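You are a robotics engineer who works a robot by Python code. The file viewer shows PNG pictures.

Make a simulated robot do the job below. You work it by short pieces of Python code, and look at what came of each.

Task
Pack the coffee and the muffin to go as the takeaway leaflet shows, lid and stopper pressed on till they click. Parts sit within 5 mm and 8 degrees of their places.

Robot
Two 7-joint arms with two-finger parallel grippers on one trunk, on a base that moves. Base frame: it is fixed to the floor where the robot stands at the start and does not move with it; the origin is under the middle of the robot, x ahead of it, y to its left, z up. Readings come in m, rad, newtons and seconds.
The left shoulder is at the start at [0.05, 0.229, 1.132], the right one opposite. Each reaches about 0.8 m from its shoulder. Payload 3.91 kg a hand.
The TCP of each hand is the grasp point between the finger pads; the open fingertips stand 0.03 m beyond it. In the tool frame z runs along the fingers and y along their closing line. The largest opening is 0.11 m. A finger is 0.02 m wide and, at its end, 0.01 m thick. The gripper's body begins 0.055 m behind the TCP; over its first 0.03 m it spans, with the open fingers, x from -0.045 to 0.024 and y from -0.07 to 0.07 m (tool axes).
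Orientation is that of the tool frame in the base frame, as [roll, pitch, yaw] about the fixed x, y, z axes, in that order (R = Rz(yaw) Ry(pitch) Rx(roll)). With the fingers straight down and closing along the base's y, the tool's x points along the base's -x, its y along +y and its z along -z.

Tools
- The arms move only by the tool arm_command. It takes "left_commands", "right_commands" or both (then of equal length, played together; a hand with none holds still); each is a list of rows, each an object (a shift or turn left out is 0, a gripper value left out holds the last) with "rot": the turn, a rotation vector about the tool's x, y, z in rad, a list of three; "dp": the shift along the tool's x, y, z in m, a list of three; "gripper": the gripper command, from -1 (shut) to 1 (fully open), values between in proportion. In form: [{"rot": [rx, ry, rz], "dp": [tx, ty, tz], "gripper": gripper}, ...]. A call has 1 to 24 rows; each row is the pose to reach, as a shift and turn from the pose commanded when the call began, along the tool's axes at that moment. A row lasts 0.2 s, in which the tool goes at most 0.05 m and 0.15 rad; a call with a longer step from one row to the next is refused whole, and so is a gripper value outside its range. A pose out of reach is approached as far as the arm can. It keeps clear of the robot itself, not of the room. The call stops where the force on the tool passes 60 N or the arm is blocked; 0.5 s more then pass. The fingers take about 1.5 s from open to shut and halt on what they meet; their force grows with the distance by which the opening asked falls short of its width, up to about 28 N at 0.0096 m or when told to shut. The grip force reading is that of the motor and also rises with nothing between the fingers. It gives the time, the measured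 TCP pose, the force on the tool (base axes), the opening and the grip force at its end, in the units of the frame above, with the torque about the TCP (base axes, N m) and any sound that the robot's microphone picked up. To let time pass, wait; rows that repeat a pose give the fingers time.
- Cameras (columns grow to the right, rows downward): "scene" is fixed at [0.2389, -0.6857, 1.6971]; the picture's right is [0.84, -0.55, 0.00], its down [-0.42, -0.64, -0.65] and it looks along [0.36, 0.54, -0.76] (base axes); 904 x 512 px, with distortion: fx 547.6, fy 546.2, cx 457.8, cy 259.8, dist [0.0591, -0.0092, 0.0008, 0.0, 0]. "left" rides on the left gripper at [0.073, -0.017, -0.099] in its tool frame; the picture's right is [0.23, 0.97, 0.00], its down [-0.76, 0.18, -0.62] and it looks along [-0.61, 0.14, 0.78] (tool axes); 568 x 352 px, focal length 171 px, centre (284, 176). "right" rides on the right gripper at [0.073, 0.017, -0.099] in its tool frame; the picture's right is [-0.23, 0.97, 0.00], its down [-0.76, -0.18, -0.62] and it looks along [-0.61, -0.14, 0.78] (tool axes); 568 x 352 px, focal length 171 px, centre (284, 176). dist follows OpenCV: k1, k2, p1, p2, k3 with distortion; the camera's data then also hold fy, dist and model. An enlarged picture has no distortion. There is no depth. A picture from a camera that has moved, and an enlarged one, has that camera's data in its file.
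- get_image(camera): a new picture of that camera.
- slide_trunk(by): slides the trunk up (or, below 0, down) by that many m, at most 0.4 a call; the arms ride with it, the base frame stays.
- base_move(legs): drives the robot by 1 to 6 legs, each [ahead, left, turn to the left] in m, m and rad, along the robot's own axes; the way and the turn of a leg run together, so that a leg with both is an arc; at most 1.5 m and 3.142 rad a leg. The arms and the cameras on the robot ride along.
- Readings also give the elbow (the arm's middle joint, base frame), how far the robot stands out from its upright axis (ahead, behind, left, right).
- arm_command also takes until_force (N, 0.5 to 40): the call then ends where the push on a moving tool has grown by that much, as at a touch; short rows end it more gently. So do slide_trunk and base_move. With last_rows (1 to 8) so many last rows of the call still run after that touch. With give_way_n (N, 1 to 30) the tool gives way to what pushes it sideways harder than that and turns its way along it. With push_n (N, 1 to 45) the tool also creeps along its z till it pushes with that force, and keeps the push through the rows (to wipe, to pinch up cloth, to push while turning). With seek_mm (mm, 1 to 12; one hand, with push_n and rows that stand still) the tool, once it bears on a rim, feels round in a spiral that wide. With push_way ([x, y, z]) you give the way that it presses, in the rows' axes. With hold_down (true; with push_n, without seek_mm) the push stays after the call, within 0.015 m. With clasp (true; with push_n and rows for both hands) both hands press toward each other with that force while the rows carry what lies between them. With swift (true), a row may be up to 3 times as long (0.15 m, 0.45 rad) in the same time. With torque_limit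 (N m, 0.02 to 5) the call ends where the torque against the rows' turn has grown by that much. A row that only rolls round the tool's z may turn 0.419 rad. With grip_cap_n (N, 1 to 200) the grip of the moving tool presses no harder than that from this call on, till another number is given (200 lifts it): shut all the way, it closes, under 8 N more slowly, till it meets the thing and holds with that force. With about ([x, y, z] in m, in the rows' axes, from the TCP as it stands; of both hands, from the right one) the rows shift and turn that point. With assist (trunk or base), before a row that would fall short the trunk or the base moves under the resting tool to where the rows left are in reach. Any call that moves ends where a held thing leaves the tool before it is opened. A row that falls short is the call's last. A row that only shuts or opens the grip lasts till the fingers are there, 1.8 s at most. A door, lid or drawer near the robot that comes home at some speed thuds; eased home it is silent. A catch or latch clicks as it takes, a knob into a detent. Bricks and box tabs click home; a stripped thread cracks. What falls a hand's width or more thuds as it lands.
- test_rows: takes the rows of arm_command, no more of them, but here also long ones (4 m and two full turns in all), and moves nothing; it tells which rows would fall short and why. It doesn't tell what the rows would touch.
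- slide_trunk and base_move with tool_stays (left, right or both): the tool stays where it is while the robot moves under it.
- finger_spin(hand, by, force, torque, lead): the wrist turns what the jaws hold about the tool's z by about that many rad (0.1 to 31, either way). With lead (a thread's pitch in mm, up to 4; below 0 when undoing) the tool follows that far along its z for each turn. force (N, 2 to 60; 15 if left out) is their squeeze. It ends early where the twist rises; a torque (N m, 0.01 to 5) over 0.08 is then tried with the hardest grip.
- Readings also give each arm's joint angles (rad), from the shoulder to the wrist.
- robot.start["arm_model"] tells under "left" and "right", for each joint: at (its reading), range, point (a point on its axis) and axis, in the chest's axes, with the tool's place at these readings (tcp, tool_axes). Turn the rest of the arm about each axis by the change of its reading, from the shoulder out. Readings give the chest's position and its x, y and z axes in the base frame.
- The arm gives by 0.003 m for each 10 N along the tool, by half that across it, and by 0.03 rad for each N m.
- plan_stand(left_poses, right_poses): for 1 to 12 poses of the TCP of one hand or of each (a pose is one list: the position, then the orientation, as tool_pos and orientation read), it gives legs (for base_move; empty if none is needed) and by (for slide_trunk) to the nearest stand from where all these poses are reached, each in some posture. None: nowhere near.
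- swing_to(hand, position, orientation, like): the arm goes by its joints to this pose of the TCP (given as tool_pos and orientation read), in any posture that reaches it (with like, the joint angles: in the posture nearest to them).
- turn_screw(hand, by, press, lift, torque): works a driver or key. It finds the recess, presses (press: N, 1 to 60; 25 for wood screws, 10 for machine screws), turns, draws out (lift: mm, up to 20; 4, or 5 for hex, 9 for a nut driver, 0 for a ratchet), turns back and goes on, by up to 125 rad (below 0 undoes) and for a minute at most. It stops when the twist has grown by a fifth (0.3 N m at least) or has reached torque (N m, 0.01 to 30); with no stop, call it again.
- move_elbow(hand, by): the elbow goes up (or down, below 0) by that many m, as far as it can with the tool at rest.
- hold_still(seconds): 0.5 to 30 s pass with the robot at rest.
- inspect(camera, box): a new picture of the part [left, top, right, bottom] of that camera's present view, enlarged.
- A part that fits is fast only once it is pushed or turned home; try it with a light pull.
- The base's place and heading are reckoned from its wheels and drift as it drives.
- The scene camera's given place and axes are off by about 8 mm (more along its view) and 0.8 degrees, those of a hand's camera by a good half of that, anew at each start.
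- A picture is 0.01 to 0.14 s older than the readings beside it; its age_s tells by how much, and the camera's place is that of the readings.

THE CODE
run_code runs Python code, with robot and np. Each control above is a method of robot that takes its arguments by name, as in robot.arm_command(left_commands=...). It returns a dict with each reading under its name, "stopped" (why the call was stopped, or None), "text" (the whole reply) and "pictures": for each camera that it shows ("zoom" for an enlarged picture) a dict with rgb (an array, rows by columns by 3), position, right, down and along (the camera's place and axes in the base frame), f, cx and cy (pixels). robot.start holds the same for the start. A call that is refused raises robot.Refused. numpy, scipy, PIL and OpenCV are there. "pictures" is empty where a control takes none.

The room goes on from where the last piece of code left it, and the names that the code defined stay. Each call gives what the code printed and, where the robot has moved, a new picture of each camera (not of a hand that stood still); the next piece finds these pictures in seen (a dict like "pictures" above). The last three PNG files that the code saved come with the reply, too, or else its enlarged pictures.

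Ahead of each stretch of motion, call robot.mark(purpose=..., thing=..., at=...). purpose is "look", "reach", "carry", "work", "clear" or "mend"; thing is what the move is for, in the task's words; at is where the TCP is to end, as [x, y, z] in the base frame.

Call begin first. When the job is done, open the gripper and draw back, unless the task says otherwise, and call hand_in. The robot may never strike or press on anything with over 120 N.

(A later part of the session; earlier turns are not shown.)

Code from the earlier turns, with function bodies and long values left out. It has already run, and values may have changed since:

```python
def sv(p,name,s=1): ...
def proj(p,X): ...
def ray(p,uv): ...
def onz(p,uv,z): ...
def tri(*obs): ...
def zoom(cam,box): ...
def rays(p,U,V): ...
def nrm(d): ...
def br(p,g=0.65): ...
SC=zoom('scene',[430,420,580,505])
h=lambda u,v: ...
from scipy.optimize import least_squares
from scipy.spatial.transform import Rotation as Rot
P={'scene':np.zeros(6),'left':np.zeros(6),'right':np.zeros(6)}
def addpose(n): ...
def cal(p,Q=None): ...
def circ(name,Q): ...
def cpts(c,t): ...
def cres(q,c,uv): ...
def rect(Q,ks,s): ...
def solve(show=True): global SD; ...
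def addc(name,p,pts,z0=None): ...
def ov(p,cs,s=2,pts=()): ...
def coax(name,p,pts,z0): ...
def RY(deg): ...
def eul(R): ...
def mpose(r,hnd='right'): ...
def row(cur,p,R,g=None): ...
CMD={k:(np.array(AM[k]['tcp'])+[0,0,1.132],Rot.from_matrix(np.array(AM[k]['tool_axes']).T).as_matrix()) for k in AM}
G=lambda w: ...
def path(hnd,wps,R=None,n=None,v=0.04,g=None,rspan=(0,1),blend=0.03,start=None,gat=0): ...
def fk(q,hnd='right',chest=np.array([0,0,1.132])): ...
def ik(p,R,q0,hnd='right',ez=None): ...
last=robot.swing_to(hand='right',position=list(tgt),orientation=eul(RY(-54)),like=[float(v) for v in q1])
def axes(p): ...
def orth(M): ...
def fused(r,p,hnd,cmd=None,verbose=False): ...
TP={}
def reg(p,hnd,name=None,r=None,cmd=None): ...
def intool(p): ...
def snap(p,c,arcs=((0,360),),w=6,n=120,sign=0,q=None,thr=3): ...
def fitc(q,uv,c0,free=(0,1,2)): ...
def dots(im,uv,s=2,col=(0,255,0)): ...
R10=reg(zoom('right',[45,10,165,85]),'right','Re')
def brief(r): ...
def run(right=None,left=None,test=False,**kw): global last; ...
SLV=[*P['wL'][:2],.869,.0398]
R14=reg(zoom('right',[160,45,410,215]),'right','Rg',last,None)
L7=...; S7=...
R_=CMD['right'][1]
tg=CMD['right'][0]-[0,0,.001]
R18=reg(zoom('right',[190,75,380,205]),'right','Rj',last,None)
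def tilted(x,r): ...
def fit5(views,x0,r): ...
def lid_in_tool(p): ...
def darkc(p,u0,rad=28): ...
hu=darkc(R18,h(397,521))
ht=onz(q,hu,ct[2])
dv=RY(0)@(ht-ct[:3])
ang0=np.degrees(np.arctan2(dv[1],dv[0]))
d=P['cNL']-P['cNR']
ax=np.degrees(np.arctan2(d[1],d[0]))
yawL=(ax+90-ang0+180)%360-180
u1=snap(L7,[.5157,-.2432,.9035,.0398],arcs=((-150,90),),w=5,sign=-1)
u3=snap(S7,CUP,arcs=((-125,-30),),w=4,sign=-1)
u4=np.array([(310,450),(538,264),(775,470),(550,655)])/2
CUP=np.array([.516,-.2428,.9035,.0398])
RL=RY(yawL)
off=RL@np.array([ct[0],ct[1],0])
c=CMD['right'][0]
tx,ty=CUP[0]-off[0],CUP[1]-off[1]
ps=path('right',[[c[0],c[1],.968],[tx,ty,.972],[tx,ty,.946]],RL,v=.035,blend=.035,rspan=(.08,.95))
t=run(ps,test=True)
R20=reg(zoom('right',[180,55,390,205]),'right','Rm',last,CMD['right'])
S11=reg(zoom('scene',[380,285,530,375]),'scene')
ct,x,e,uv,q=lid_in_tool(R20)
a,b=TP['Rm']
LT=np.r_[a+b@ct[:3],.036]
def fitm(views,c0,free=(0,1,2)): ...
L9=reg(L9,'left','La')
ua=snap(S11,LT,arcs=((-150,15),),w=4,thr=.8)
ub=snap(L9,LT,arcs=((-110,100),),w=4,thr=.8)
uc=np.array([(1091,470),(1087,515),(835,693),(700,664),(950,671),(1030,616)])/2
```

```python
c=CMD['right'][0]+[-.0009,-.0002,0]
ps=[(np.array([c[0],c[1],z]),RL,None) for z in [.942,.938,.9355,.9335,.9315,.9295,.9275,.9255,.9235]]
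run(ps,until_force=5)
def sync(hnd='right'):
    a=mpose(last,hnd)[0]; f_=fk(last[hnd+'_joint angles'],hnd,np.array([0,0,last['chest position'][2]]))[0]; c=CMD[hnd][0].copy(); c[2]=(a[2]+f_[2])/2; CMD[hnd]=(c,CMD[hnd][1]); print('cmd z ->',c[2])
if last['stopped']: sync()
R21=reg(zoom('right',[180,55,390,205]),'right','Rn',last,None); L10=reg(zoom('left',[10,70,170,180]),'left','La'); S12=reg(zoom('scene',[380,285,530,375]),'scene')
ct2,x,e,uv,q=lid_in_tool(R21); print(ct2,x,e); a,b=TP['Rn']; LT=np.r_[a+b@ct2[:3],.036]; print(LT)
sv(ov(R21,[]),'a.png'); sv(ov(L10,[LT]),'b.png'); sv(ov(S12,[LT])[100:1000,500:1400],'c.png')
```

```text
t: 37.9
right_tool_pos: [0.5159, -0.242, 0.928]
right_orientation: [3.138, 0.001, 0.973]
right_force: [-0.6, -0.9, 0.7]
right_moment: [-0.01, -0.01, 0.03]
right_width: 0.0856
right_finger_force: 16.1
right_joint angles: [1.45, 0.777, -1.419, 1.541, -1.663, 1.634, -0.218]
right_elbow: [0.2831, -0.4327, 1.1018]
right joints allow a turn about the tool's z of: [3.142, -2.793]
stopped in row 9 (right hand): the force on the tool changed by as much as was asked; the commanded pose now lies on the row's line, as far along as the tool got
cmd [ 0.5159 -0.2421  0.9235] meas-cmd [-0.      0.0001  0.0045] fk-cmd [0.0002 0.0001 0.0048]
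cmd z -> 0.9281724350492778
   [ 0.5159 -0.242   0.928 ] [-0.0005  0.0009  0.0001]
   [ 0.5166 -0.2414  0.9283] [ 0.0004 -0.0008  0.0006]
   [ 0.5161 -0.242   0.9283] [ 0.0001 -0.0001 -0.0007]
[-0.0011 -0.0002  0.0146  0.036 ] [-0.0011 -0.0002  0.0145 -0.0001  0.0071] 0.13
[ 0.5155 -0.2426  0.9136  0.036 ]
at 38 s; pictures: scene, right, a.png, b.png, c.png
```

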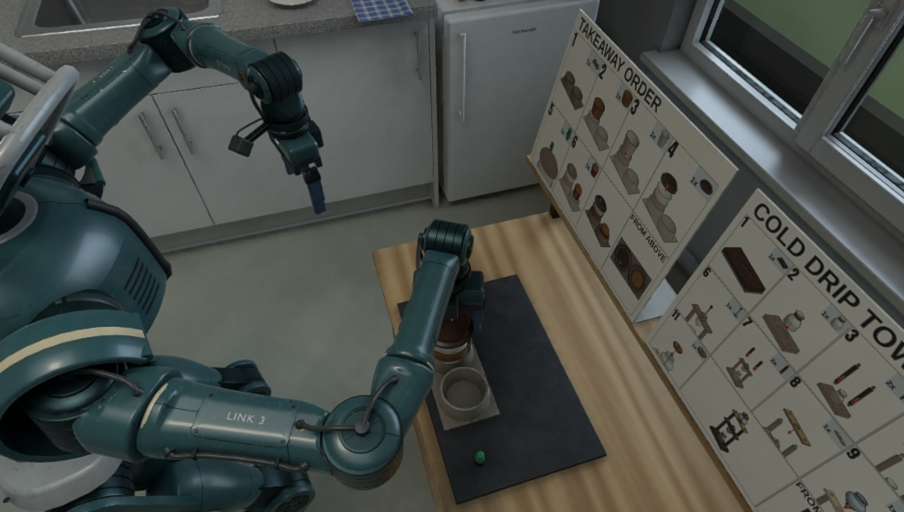

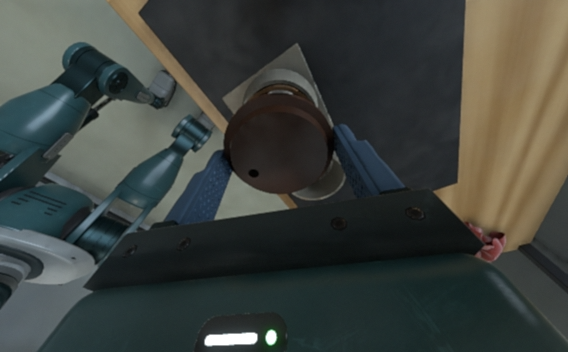

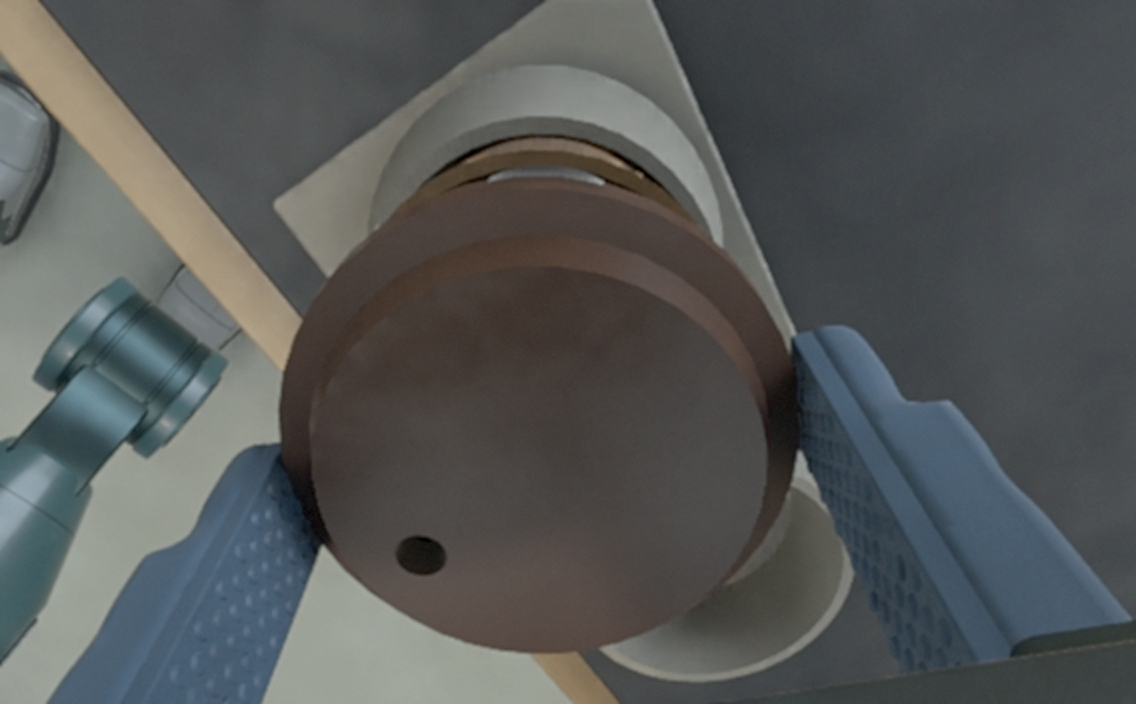

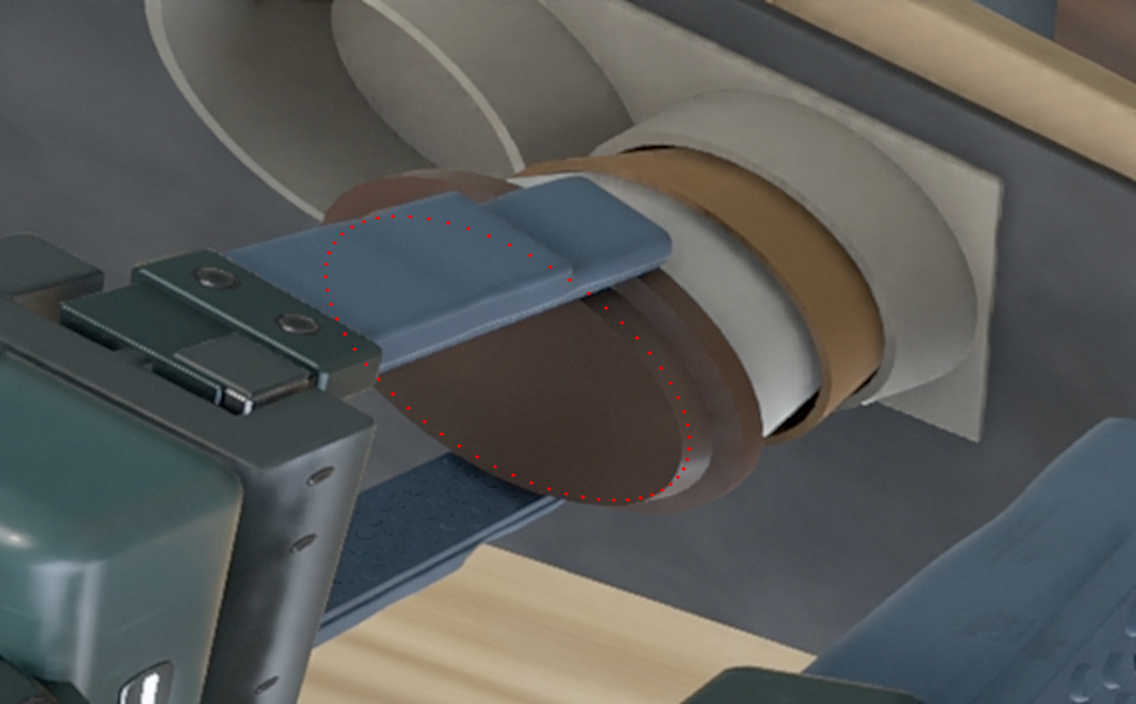

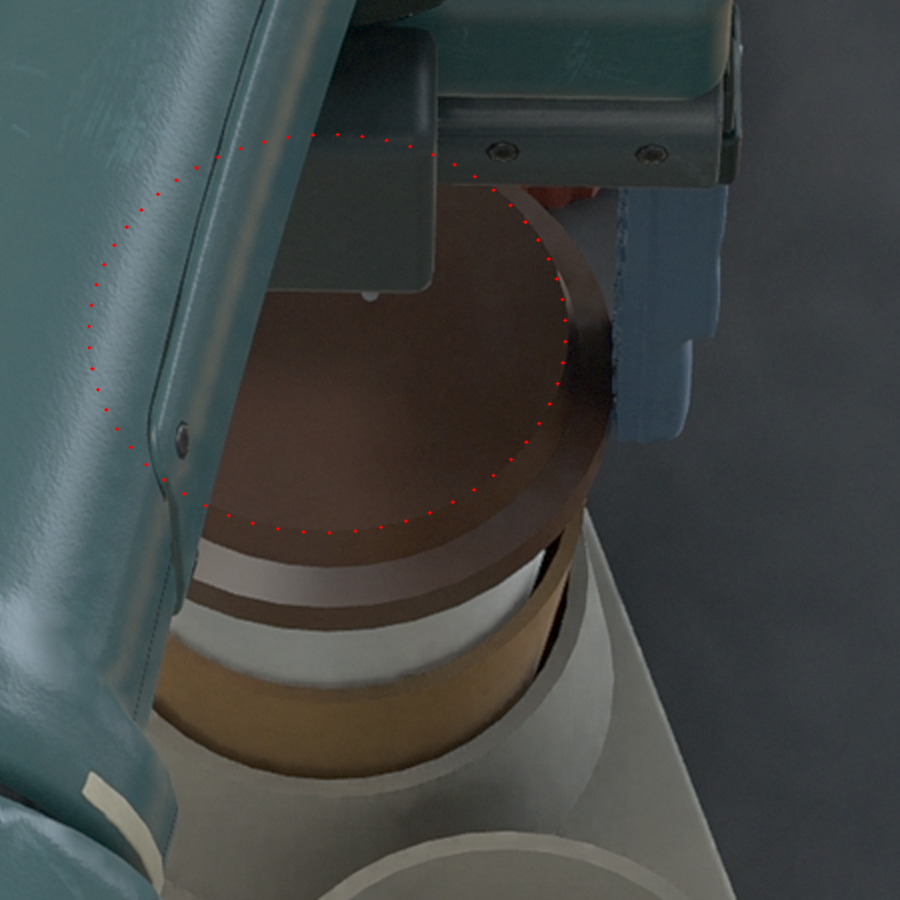

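```python
c=CMD['right'][0]
robot.mark(purpose='work',thing='lid',at=[c[0],c[1],.926])
run([(c,RL,None)]*3,push_n=20)
print([k for k in last if 'sound' in k])
R22=reg(zoom('right',[180,55,390,205]),'right','Ro',last,None)
ct2,x,e,uv,q=lid_in_tool(R22); print(ct2,x,e); a,b=TP['Ro']; LT=np.r_[a+b@ct2[:3],.036]; print(LT)
sv(ov(R22,[]),'a.png')
```

```text
t: 38.7
right_tool_pos: [0.5157, -0.2411, 0.9272]
right_orientation: [3.135, -0.004, 0.971]
right_force: [-1.9, -1.8, 17.7]
right_mean force: [-1.45, -0.84, 11.69]
right_moment: [-0.06, 0.05, 0.0]
right_width: 0.0861
right_finger_force: 16.3
right_joint angles: [1.443, 0.777, -1.419, 1.539, -1.669, 1.627, -0.218]
right_elbow: [0.2841, -0.4322, 1.101]
right joints allow a turn about the tool's z of: [3.142, -2.793]
heard: snap
cmd [ 0.5159 -0.2421  0.9282] meas-cmd [-0.0002  0.001  -0.001 ] fk-cmd [ 0.0009 -0.0002 -0.003 ]
[]
   [ 0.5157 -0.2411  0.9272] [ 0.0005 -0.0007  0.0001]
   [ 0.5161 -0.2426  0.9272] [ 0.0005 -0.0009  0.0008]
   [ 0.5168 -0.2424  0.9251] [-0.001   0.0017 -0.0009]
[-0.001  -0.0001  0.0141  0.036 ] [-0.001  -0.0001  0.0142  0.0014  0.0004] 0.15
[ 0.5156 -0.2428  0.9124  0.036 ]
at 39 s; pictures: scene, a.png
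```

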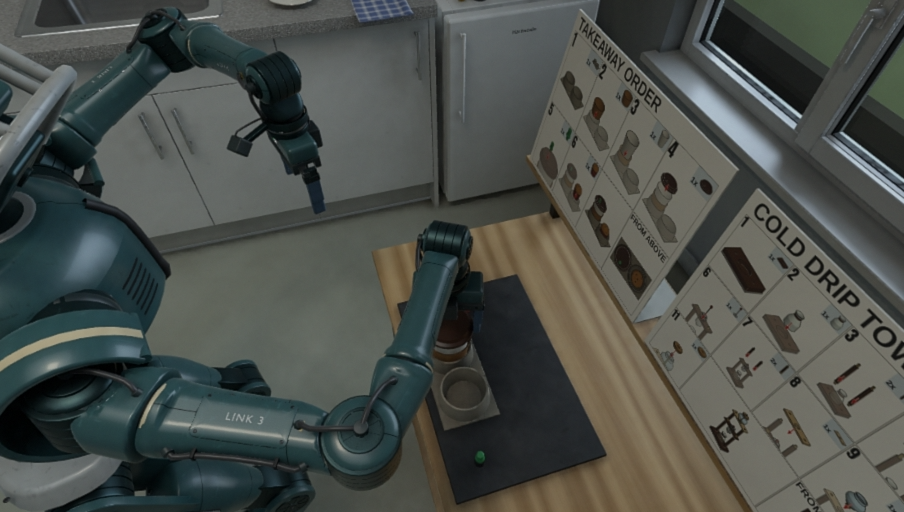

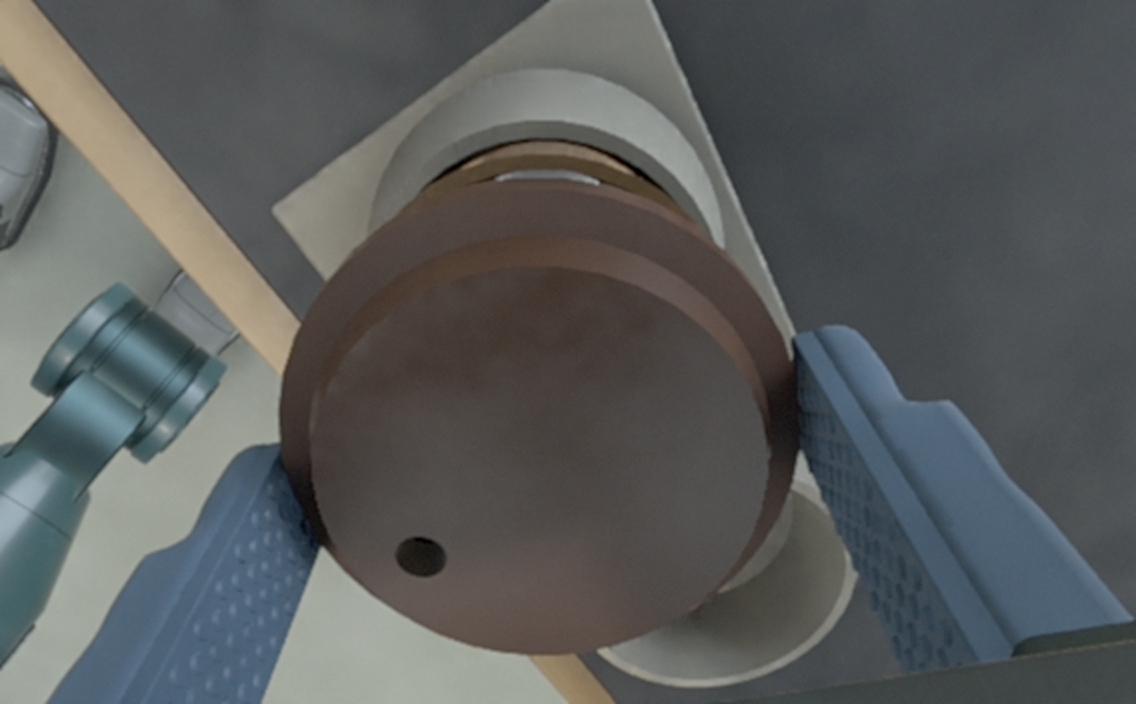

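```python
SZ0=reg(zoom('scene',[380,285,530,375]),'scene')
c=CMD['right'][0].copy(); c[2]=.921; CMD['right']=(c,RL)
robot.mark(purpose='work',thing='lid',at=[c[0],c[1],.931])
run([(c+[0,0,z],RL,None) for z in (.005,.009,.011,.011,.011,.011)])
R23=reg(zoom('right',[180,55,390,205]),'right','Rp',last,None); L11=reg(zoom('left',[10,70,170,180]),'left','La'); S13=reg(zoom('scene',[380,285,530,375]),'scene')
sv(ov(L11,[]),'b.png'); sv(np.hstack([ov(SZ0,[])[100:1000,600:1300],ov(S13,[])[100:1000,600:1300]]),'c.png')
```

```text
t: 40.0
right_tool_pos: [0.5159, -0.2414, 0.9274]
right_orientation: [3.141, 0.001, 0.973]
right_force: [1.1, -0.2, -1.9]
right_mean force: [0.4, -0.24, -1.69]
right_moment: [-0.02, 0.01, -0.01]
right_width: 0.0857
right_finger_force: 16.5
right_joint angles: [1.447, 0.777, -1.417, 1.539, -1.663, 1.634, -0.218]
right_elbow: [0.2824, -0.4306, 1.1008]
right joints allow a turn about the tool's z of: [3.142, -2.793]
cmd [ 0.5159 -0.2421  0.932 ] meas-cmd [-0.      0.0007 -0.0046] fk-cmd [ 0.0002 -0.0001 -0.0044]
   [ 0.5159 -0.2414  0.9274] [0.     0.001  0.0011]
   [ 0.5162 -0.2429  0.9271] [-0.0003 -0.0003  0.0007]
   [ 0.5161 -0.2423  0.9276] [ 0.0003 -0.0006 -0.0018]
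at 40 s; pictures: scene, b.png, c.png
```

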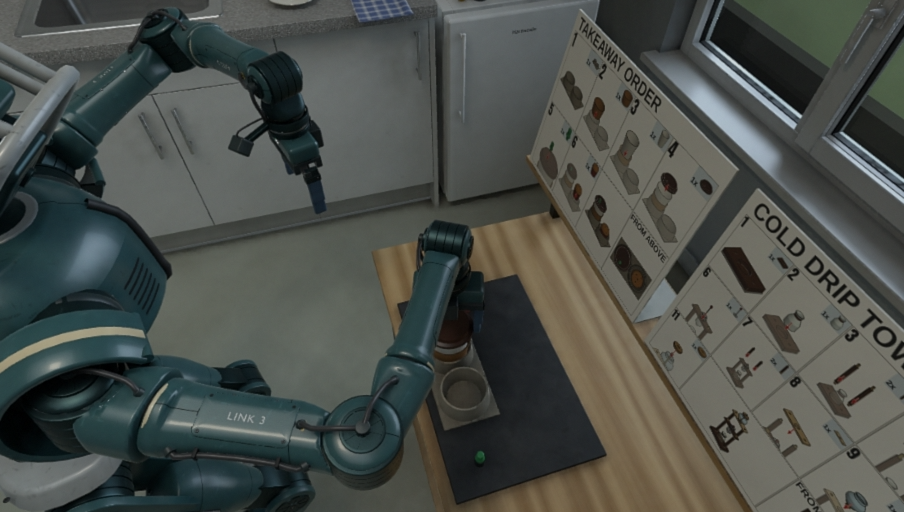

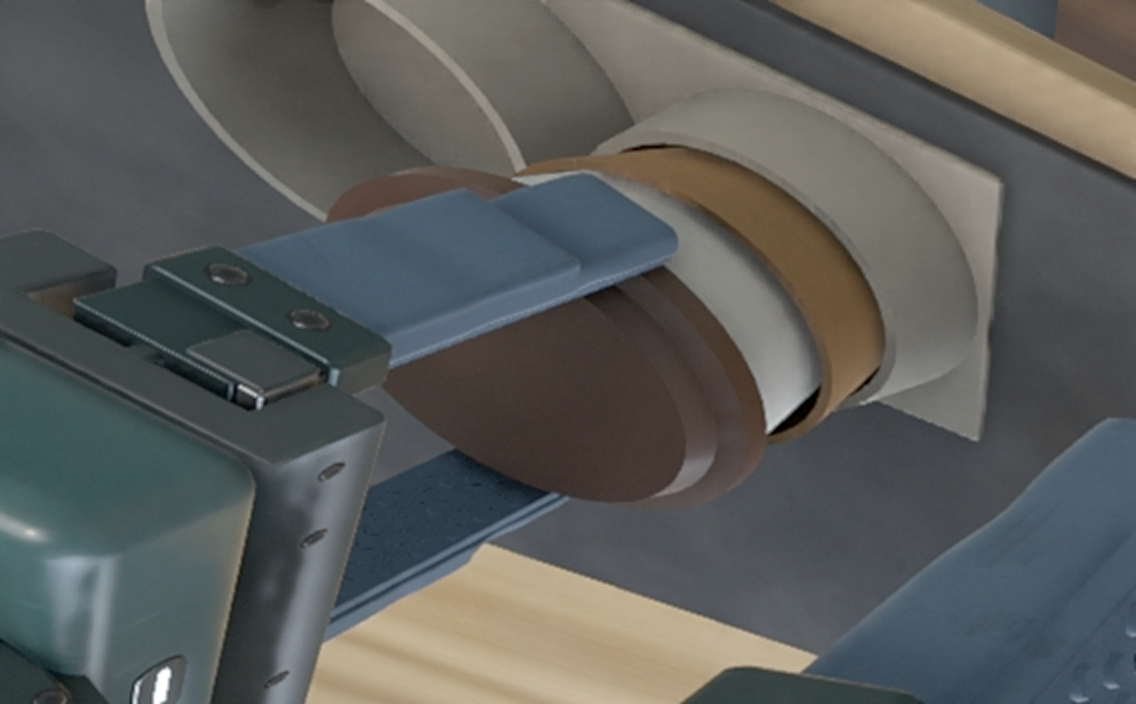

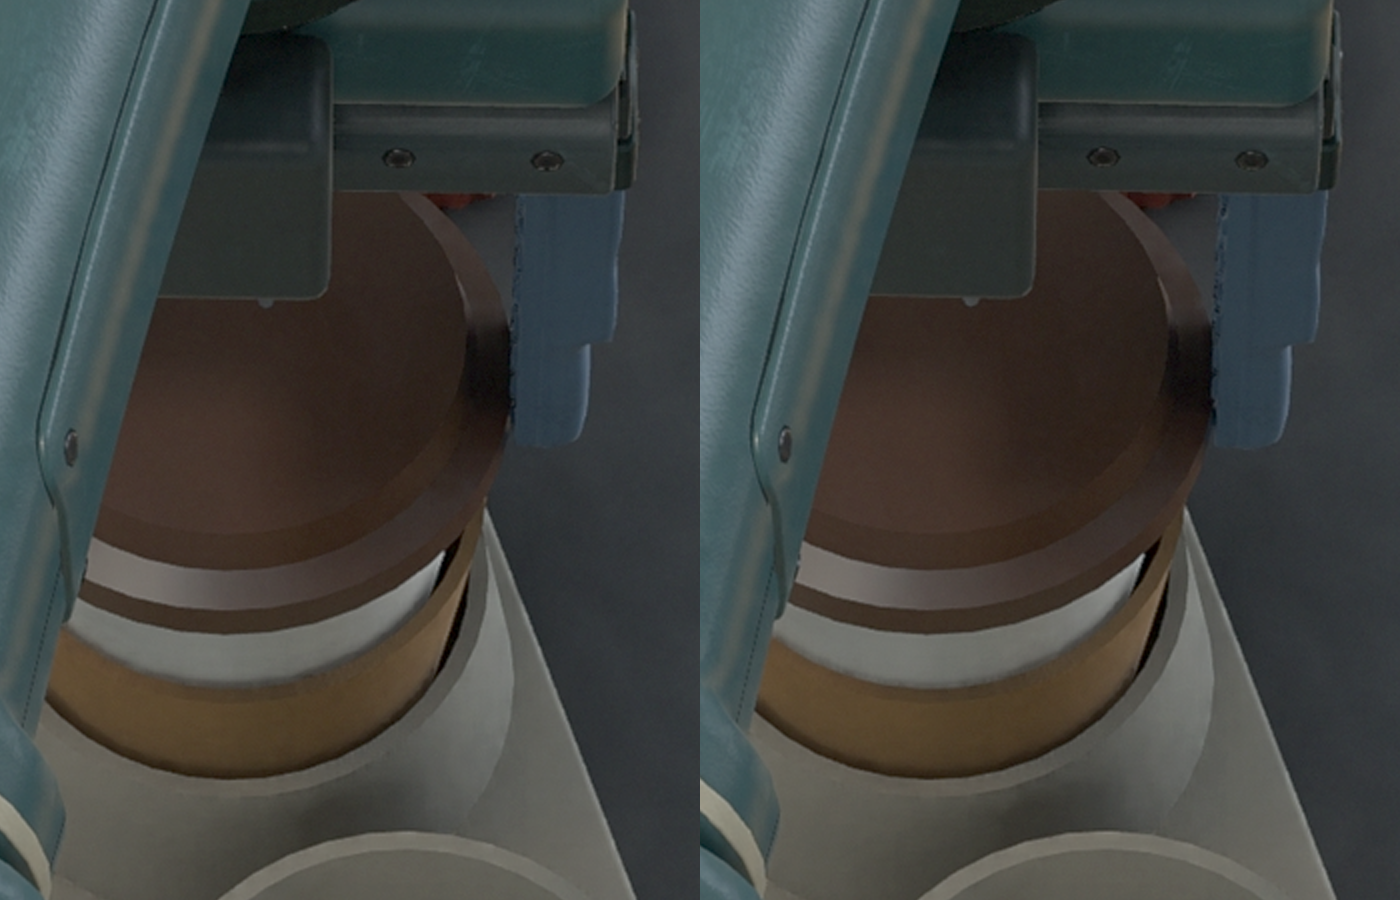

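```python
c=CMD['right'][0].copy(); c[2]=.9279; CMD['right']=(c,RL)
robot.mark(purpose='clear',thing='lid',at=list(c))
c=c-[0,0,.001]
run([(c,RL,None),(c,RL,G(.106))])
sp=P['stop'].copy()
robot.mark(purpose='reach',thing='stopper',at=[sp[0],sp[1],.8575])
ps=path('right',[[c[0],c[1],.975],[sp[0],sp[1],.96],[sp[0],sp[1],.882]],v=.04,blend=.025)
ps=[(p,R,G(.034) if i>=3 else None) for i,(p,R,_) in enumerate(ps)]
print(np.array([p[0] for p in ps]))
t=run(ps,test=True); print(len(ps),t)
if 'every row' in t: run(ps)
R24=reg(zoom('right',[225,80,335,170]),'right','Rq',last,None); L12=reg(zoom('left',[30,80,150,160]),'left','La'); S14=reg(zoom('scene',[380,285,530,375]),'scene')
sv(ov(R24,[],pts=[sp]),'a.png'); sv(ov(L12,[LT]),'b.png'); sv(ov(S14,[LT]),'c.png')
```

```text
t: 40.7
right_tool_pos: [0.5155, -0.242, 0.927]
right_orientation: [3.141, -0.001, 0.973]
right_force: [0.1, -0.4, -0.9]
right_moment: [0.03, -0.02, 0.02]
right_width: 0.1058
right_finger_force: 0.1
right_joint angles: [1.447, 0.775, -1.417, 1.539, -1.663, 1.634, -0.218]
right_elbow: [0.2832, -0.4342, 1.0989]
right joints allow a turn about the tool's z of: [3.142, -2.793]
cmd [ 0.5159 -0.2421  0.9269] meas-cmd [-0.0004  0.0001  0.0001] fk-cmd [0.0002 0.0009 0.0008]
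[[ 0.5159 -0.2421  0.9338]
 [ 0.5159 -0.2423  0.9545]
 [ 0.5084 -0.2647  0.9733]
 [ 0.4964 -0.3006  0.9705]
 [ 0.4843 -0.3364  0.9677]
 [ 0.4723 -0.3723  0.965 ]
 [ 0.4603 -0.4082  0.9622]
 [ 0.451  -0.4362  0.944 ]
 [ 0.4506 -0.4372  0.9096]
 [ 0.4506 -0.4372  0.8889]
 [ 0.4506 -0.4372  0.882 ]]
11 every row is in reach
t: 43.4
right_tool_pos: [0.4506, -0.4357, 0.8831]
right_orientation: [3.137, 0.004, 0.976]
right_force: [-0.2, -0.3, 0.1]
right_moment: [-0.02, -0.03, 0.02]
right_width: 0.037
right_finger_force: 0.1
right_joint angles: [1.297, 1.253, -1.393, 1.602, -1.665, 1.492, -0.628]
right_elbow: [0.1644, -0.519, 1.0984]
right joints allow a turn about the tool's z of: [3.491, -2.269]
cmd [ 0.4506 -0.4372  0.882 ] meas-cmd [-0.      0.0015  0.0011] fk-cmd [-0.0001  0.0009  0.0008]
   [ 0.4506 -0.4357  0.8831] [-0.     -0.0002  0.0007]
   [ 0.4519 -0.4363  0.8832] [0.0008 0.     0.0013]
   [ 0.4506 -0.4363  0.8828] [-0.0008  0.0001 -0.002 ]
at 43 s; pictures: scene, right, a.png, b.png, c.png
```

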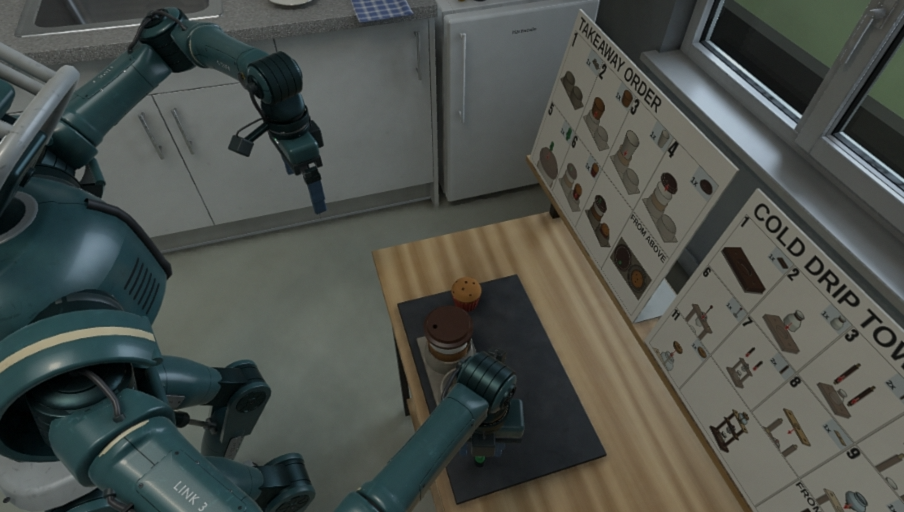

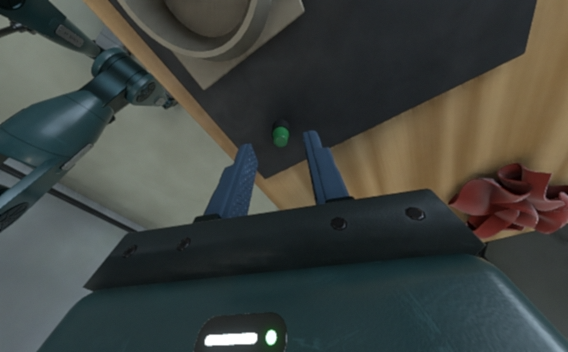

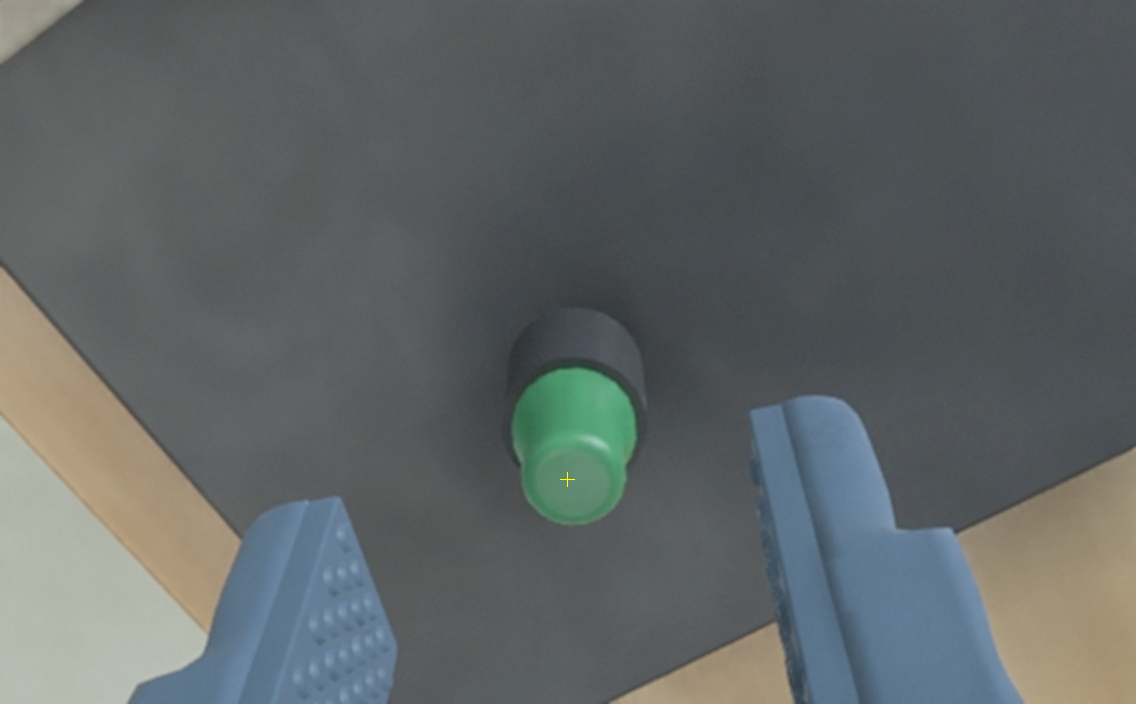

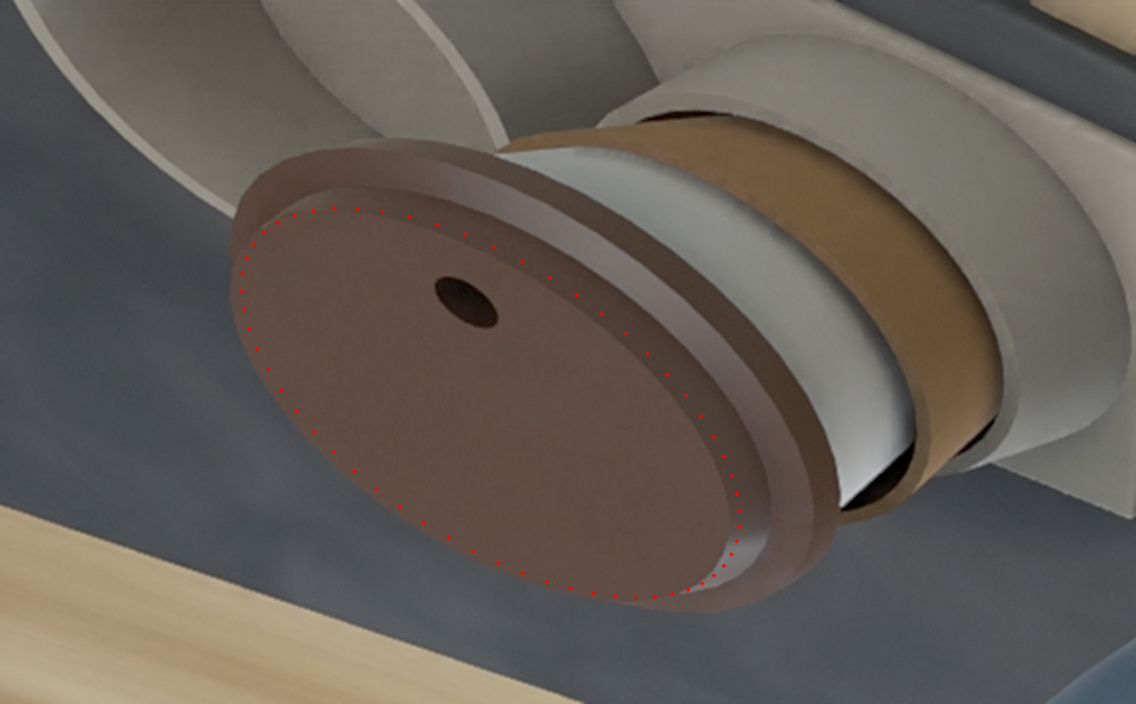

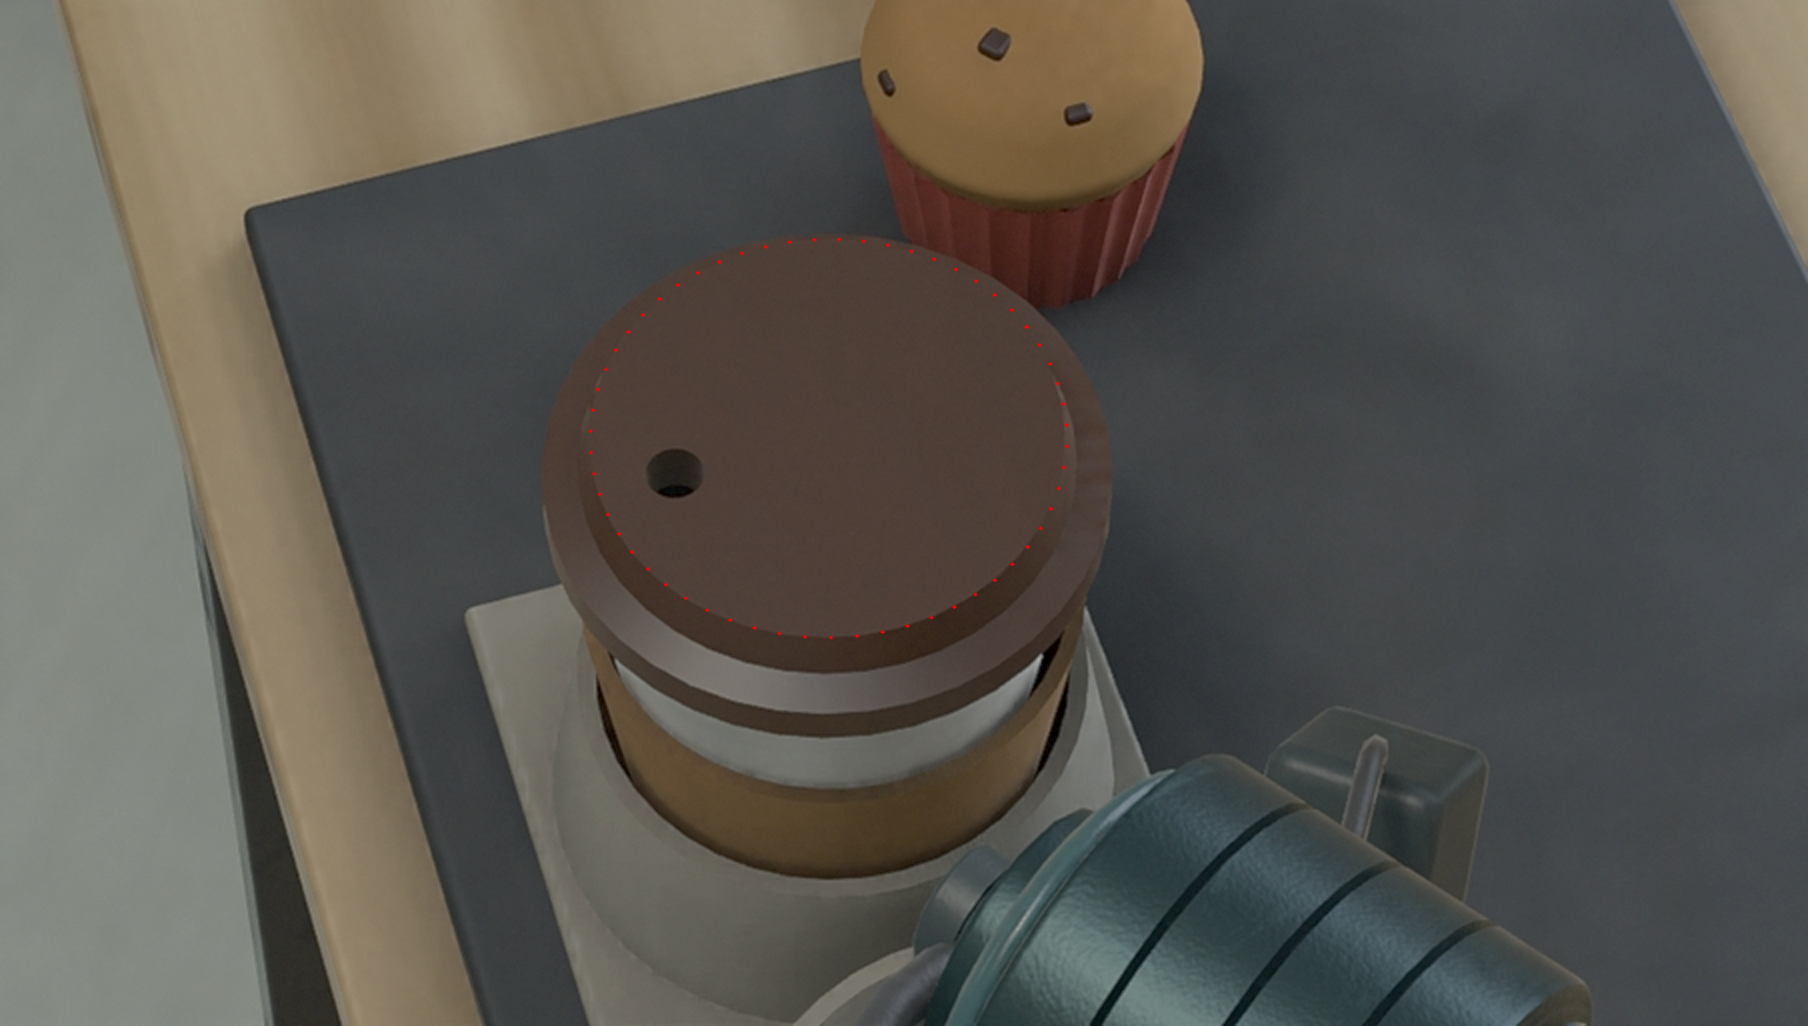

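```python
X,e=tri((cal(SC),h(605,423)),(cal(R24),h(574,481)),(cal(R10),h(607,360))); print(X,e)
print('flange',coax(X,R24,[(512,430),(575,367),(637,428)],.824),coax(X,SC,[(545,465),(659,465),(602,523)],.83),coax(X,R10,[(690,245),(844,400),(785,460),(790,292)],.824))
print('holder',coax(X,R24,[(503,428),(575,357),(647,425)],.824))
H_,e=tri((cal(S14),h(674.5,473.5)),(cal(L12),h(466,302))); print('hole',H_,e, onz(cal(S14),h(674.5,473.5),.9126), onz(cal(R23),darkc(R23,h(421,556)),.9126))
a,b=TP['Rq']; d=onz(cal(R24),h(574,481),X[2])-a; print('rel',d)
tg=CMD['right'][0]+[d[0],d[1],d[2]+.0195]
robot.mark(purpose='reach',thing='stopper',at=list(tg))
run(path('right',[tg],n=3,g=G(.026)))
R25=reg(zoom('right',[225,100,335,180]),'right','Rr',last,None); S15=reg(zoom('scene',[410,410,560,495]),'scene')
q=cal(intool(R25)); print(proj(q,[0,0,.0195])*2)
sv(ov(R25,[],pts=[X]),'a.png'); sv(ov(S15,[],pts=[X]),'b.png')
```

```text
[ 0.4507 -0.4375  0.8378] [np.float64(0.00026822776024147606), np.float64(0.0005283606640784974), np.float64(0.00028385598357945905)]
flange (array([0.8236, 0.0077]), np.float64(2.2)) (array([0.8228, 0.0076]), np.float64(0.3)) (array([0.8224, 0.0076]), np.float64(0.8))
holder (array([0.8234, 0.0088]), np.float64(2.5))
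hole [ 0.4921 -0.237   0.9139] [np.float64(0.00036779374965690697), np.float64(0.0003677937496568349)] [ 0.4921 -0.2364  0.9126] [ 0.4916 -0.2369  0.9126]
rel [-0.     -0.0019 -0.0452]
t: 44.4
right_tool_pos: [0.4505, -0.4384, 0.8582]
right_orientation: [3.138, 0.006, 0.976]
right_force: [0.2, 0.2, 1.2]
right_moment: [-0.01, 0.01, 0.01]
right_width: 0.0265
right_finger_force: 0.1
right_joint angles: [1.279, 1.244, -1.449, 1.58, -1.67, 1.417, -0.639]
right_elbow: [0.1612, -0.5169, 1.0944]
right joints allow a turn about the tool's z of: [3.665, -2.269]
cmd [ 0.4506 -0.439   0.8563] meas-cmd [-0.0001  0.0006  0.0019] fk-cmd [-0.0002  0.0014  0.0017]
   [ 0.4505 -0.4384  0.8582] [-0.0018  0.0006 -0.0005]
   [ 0.4501 -0.4382  0.8565] [ 0.0004  0.0005 -0.0002]
   [ 0.4504 -0.4376  0.8579] [ 0.0014 -0.0011  0.0007]
[[559.8825 488.9545]]
at 44 s; pictures: scene, right, a.png, b.png
```

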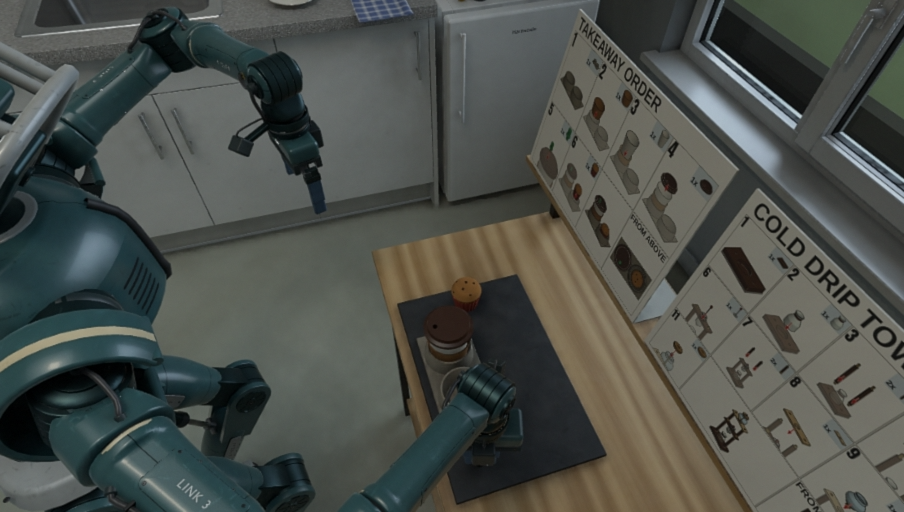

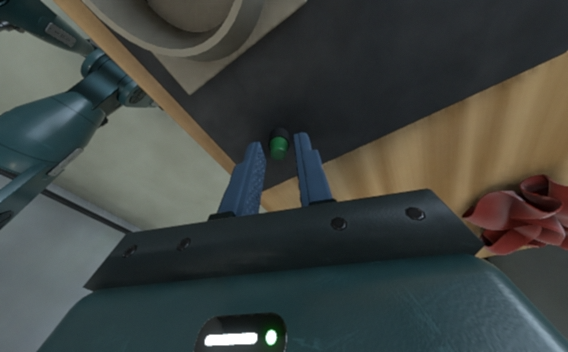

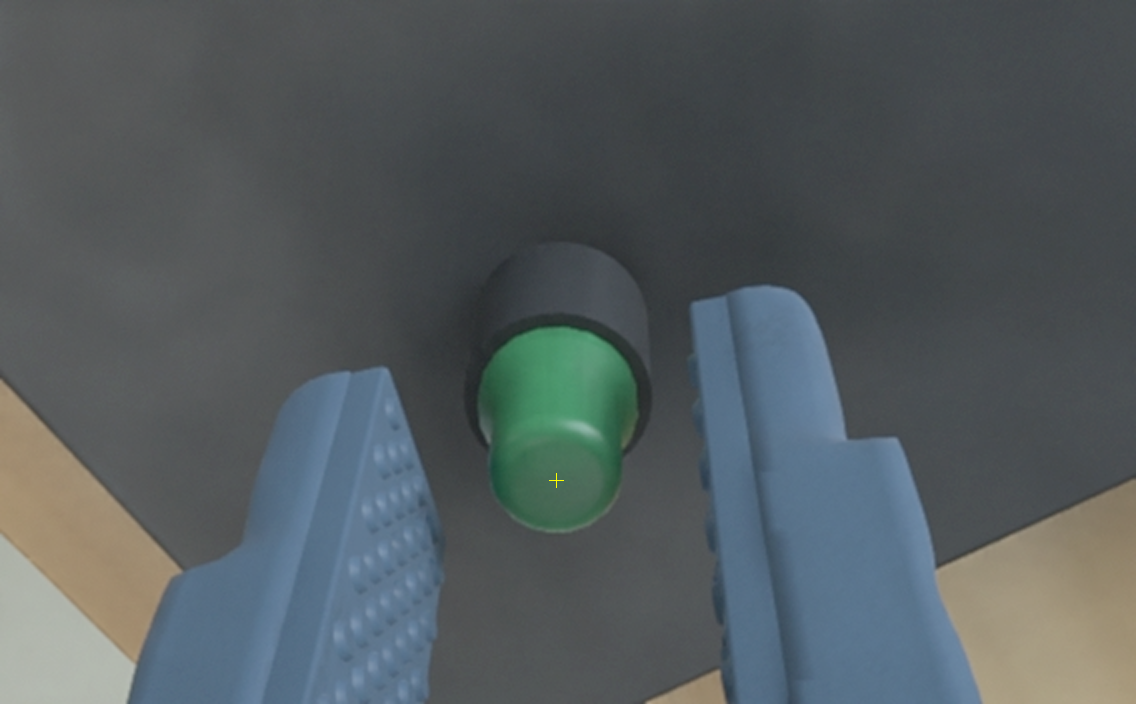

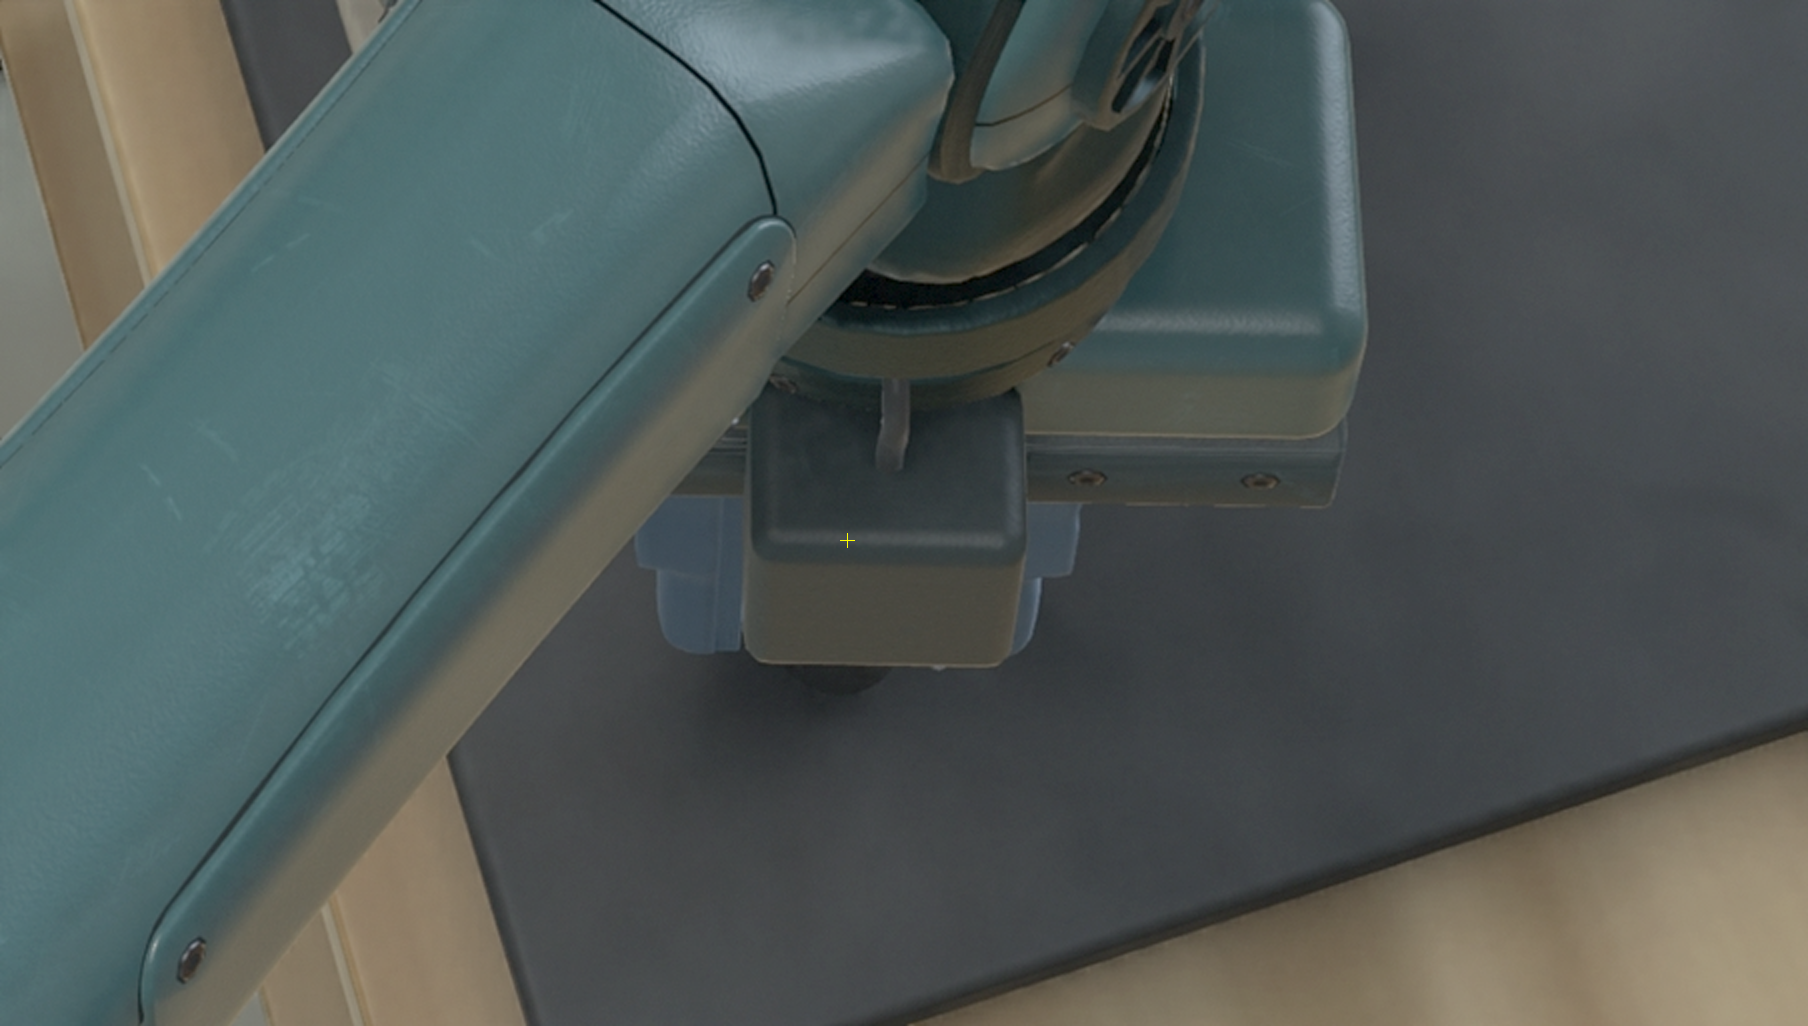

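```python
c=CMD['right'][0]
run([(c,RL,-1)],grip_cap_n=22)
R26=reg(zoom('right',[225,100,335,180]),'right','Rs',last,None)
HOLE=np.array([.492,-.2368,.9128]); RS=RY(-88)
if .008<last['right_width']<.0135:
    robot.mark(purpose='carry',thing='stopper',at=[HOLE[0],HOLE[1],.948])
    ps=[(c+[0,0,.005],RL,None),(c+[0,0,.016],RL,None)]
    ps+=path('right',[[c[0],c[1],.975],[HOLE[0],HOLE[1],.995],[HOLE[0],HOLE[1],.969]],RS,v=.04,blend=.04,rspan=(.1,.9),start=(c+[0,0,.016],RL))[1:]
    t=run(ps,test=True); print(np.array([p[0] for p in ps]),t)
    if 'every row' in t: run(ps)
    R27=reg(zoom('right',[225,100,335,180]),'right','Rt',last,None); R28=reg(zoom('right',[215,70,385,190]),'right','Rt'); L13=reg(zoom('left',[10,80,130,160]),'left','La')
    sv(ov(R27,[],pts=[HOLE]),'b.png'); sv(ov(L13,[],pts=[H_]),'c.png')
sv(ov(R26,[]),'a.png')
```

```text
t: 45.4
right_tool_pos: [0.4503, -0.4389, 0.8584]
right_orientation: [3.139, -0.004, 0.976]
right_force: [0.8, -0.5, 0.6]
right_mean force: [0.03, 0.11, 0.18]
right_moment: [-0.02, -0.03, 0.0]
right_width: 0.0109
right_finger_force: 18.0
right_joint angles: [1.276, 1.25, -1.447, 1.58, -1.667, 1.412, -0.642]
right_elbow: [0.1635, -0.5189, 1.0947]
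right joints allow a turn about the tool's z of: [3.665, -2.269]
cmd [ 0.4506 -0.439   0.8563] meas-cmd [-0.0003  0.0001  0.0021] fk-cmd [-0.001  -0.0004  0.0014]
   [ 0.4503 -0.4389  0.8584] [ 0.0013 -0.0005  0.0007]
   [ 0.4502 -0.4384  0.8562] [-0.0002  0.0006  0.0009]
   [ 0.4496 -0.4394  0.8577] [-0.0011 -0.0001 -0.0016]
[[ 0.4506 -0.439   0.8613]
 [ 0.4506 -0.439   0.8723]
 [ 0.4506 -0.439   0.9002]
 [ 0.4506 -0.439   0.935 ]
 [ 0.4533 -0.4256  0.9694]
 [ 0.4606 -0.3901  0.9798]
 [ 0.4683 -0.3527  0.9835]
 [ 0.4759 -0.3153  0.9872]
 [ 0.4836 -0.278   0.9909]
 [ 0.4905 -0.244   0.9935]
 [ 0.492  -0.2368  0.976 ]
 [ 0.492  -0.2368  0.969 ]] every row is in reach
t: 48.1
right_tool_pos: [0.4915, -0.2363, 0.9686]
right_orientation: [3.14, -0.003, 1.604]
right_force: [0.1, 0.1, -0.6]
right_moment: [0.02, 0.03, 0.0]
right_width: 0.0105
right_finger_force: 16.6
right_joint angles: [1.499, 0.819, -1.372, 1.656, -1.606, 1.721, -0.775]
right_elbow: [0.2763, -0.4418, 1.1151]
right joints allow a turn about the tool's z of: [3.665, -2.094]
cmd [ 0.492  -0.2368  0.969 ] meas-cmd [-0.0005  0.0005 -0.0004] fk-cmd [-0.0013  0.0003  0.0004]
   [ 0.4915 -0.2363  0.9686] [ 0.0014 -0.0016 -0.0002]
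   [ 0.4906 -0.237   0.9687] [-0.0006  0.0001 -0.    ]
   [ 0.4907 -0.2365  0.9694] [-0.0008  0.0014  0.0003]
at 48 s; pictures: scene, right, b.png, c.png, a.png
```

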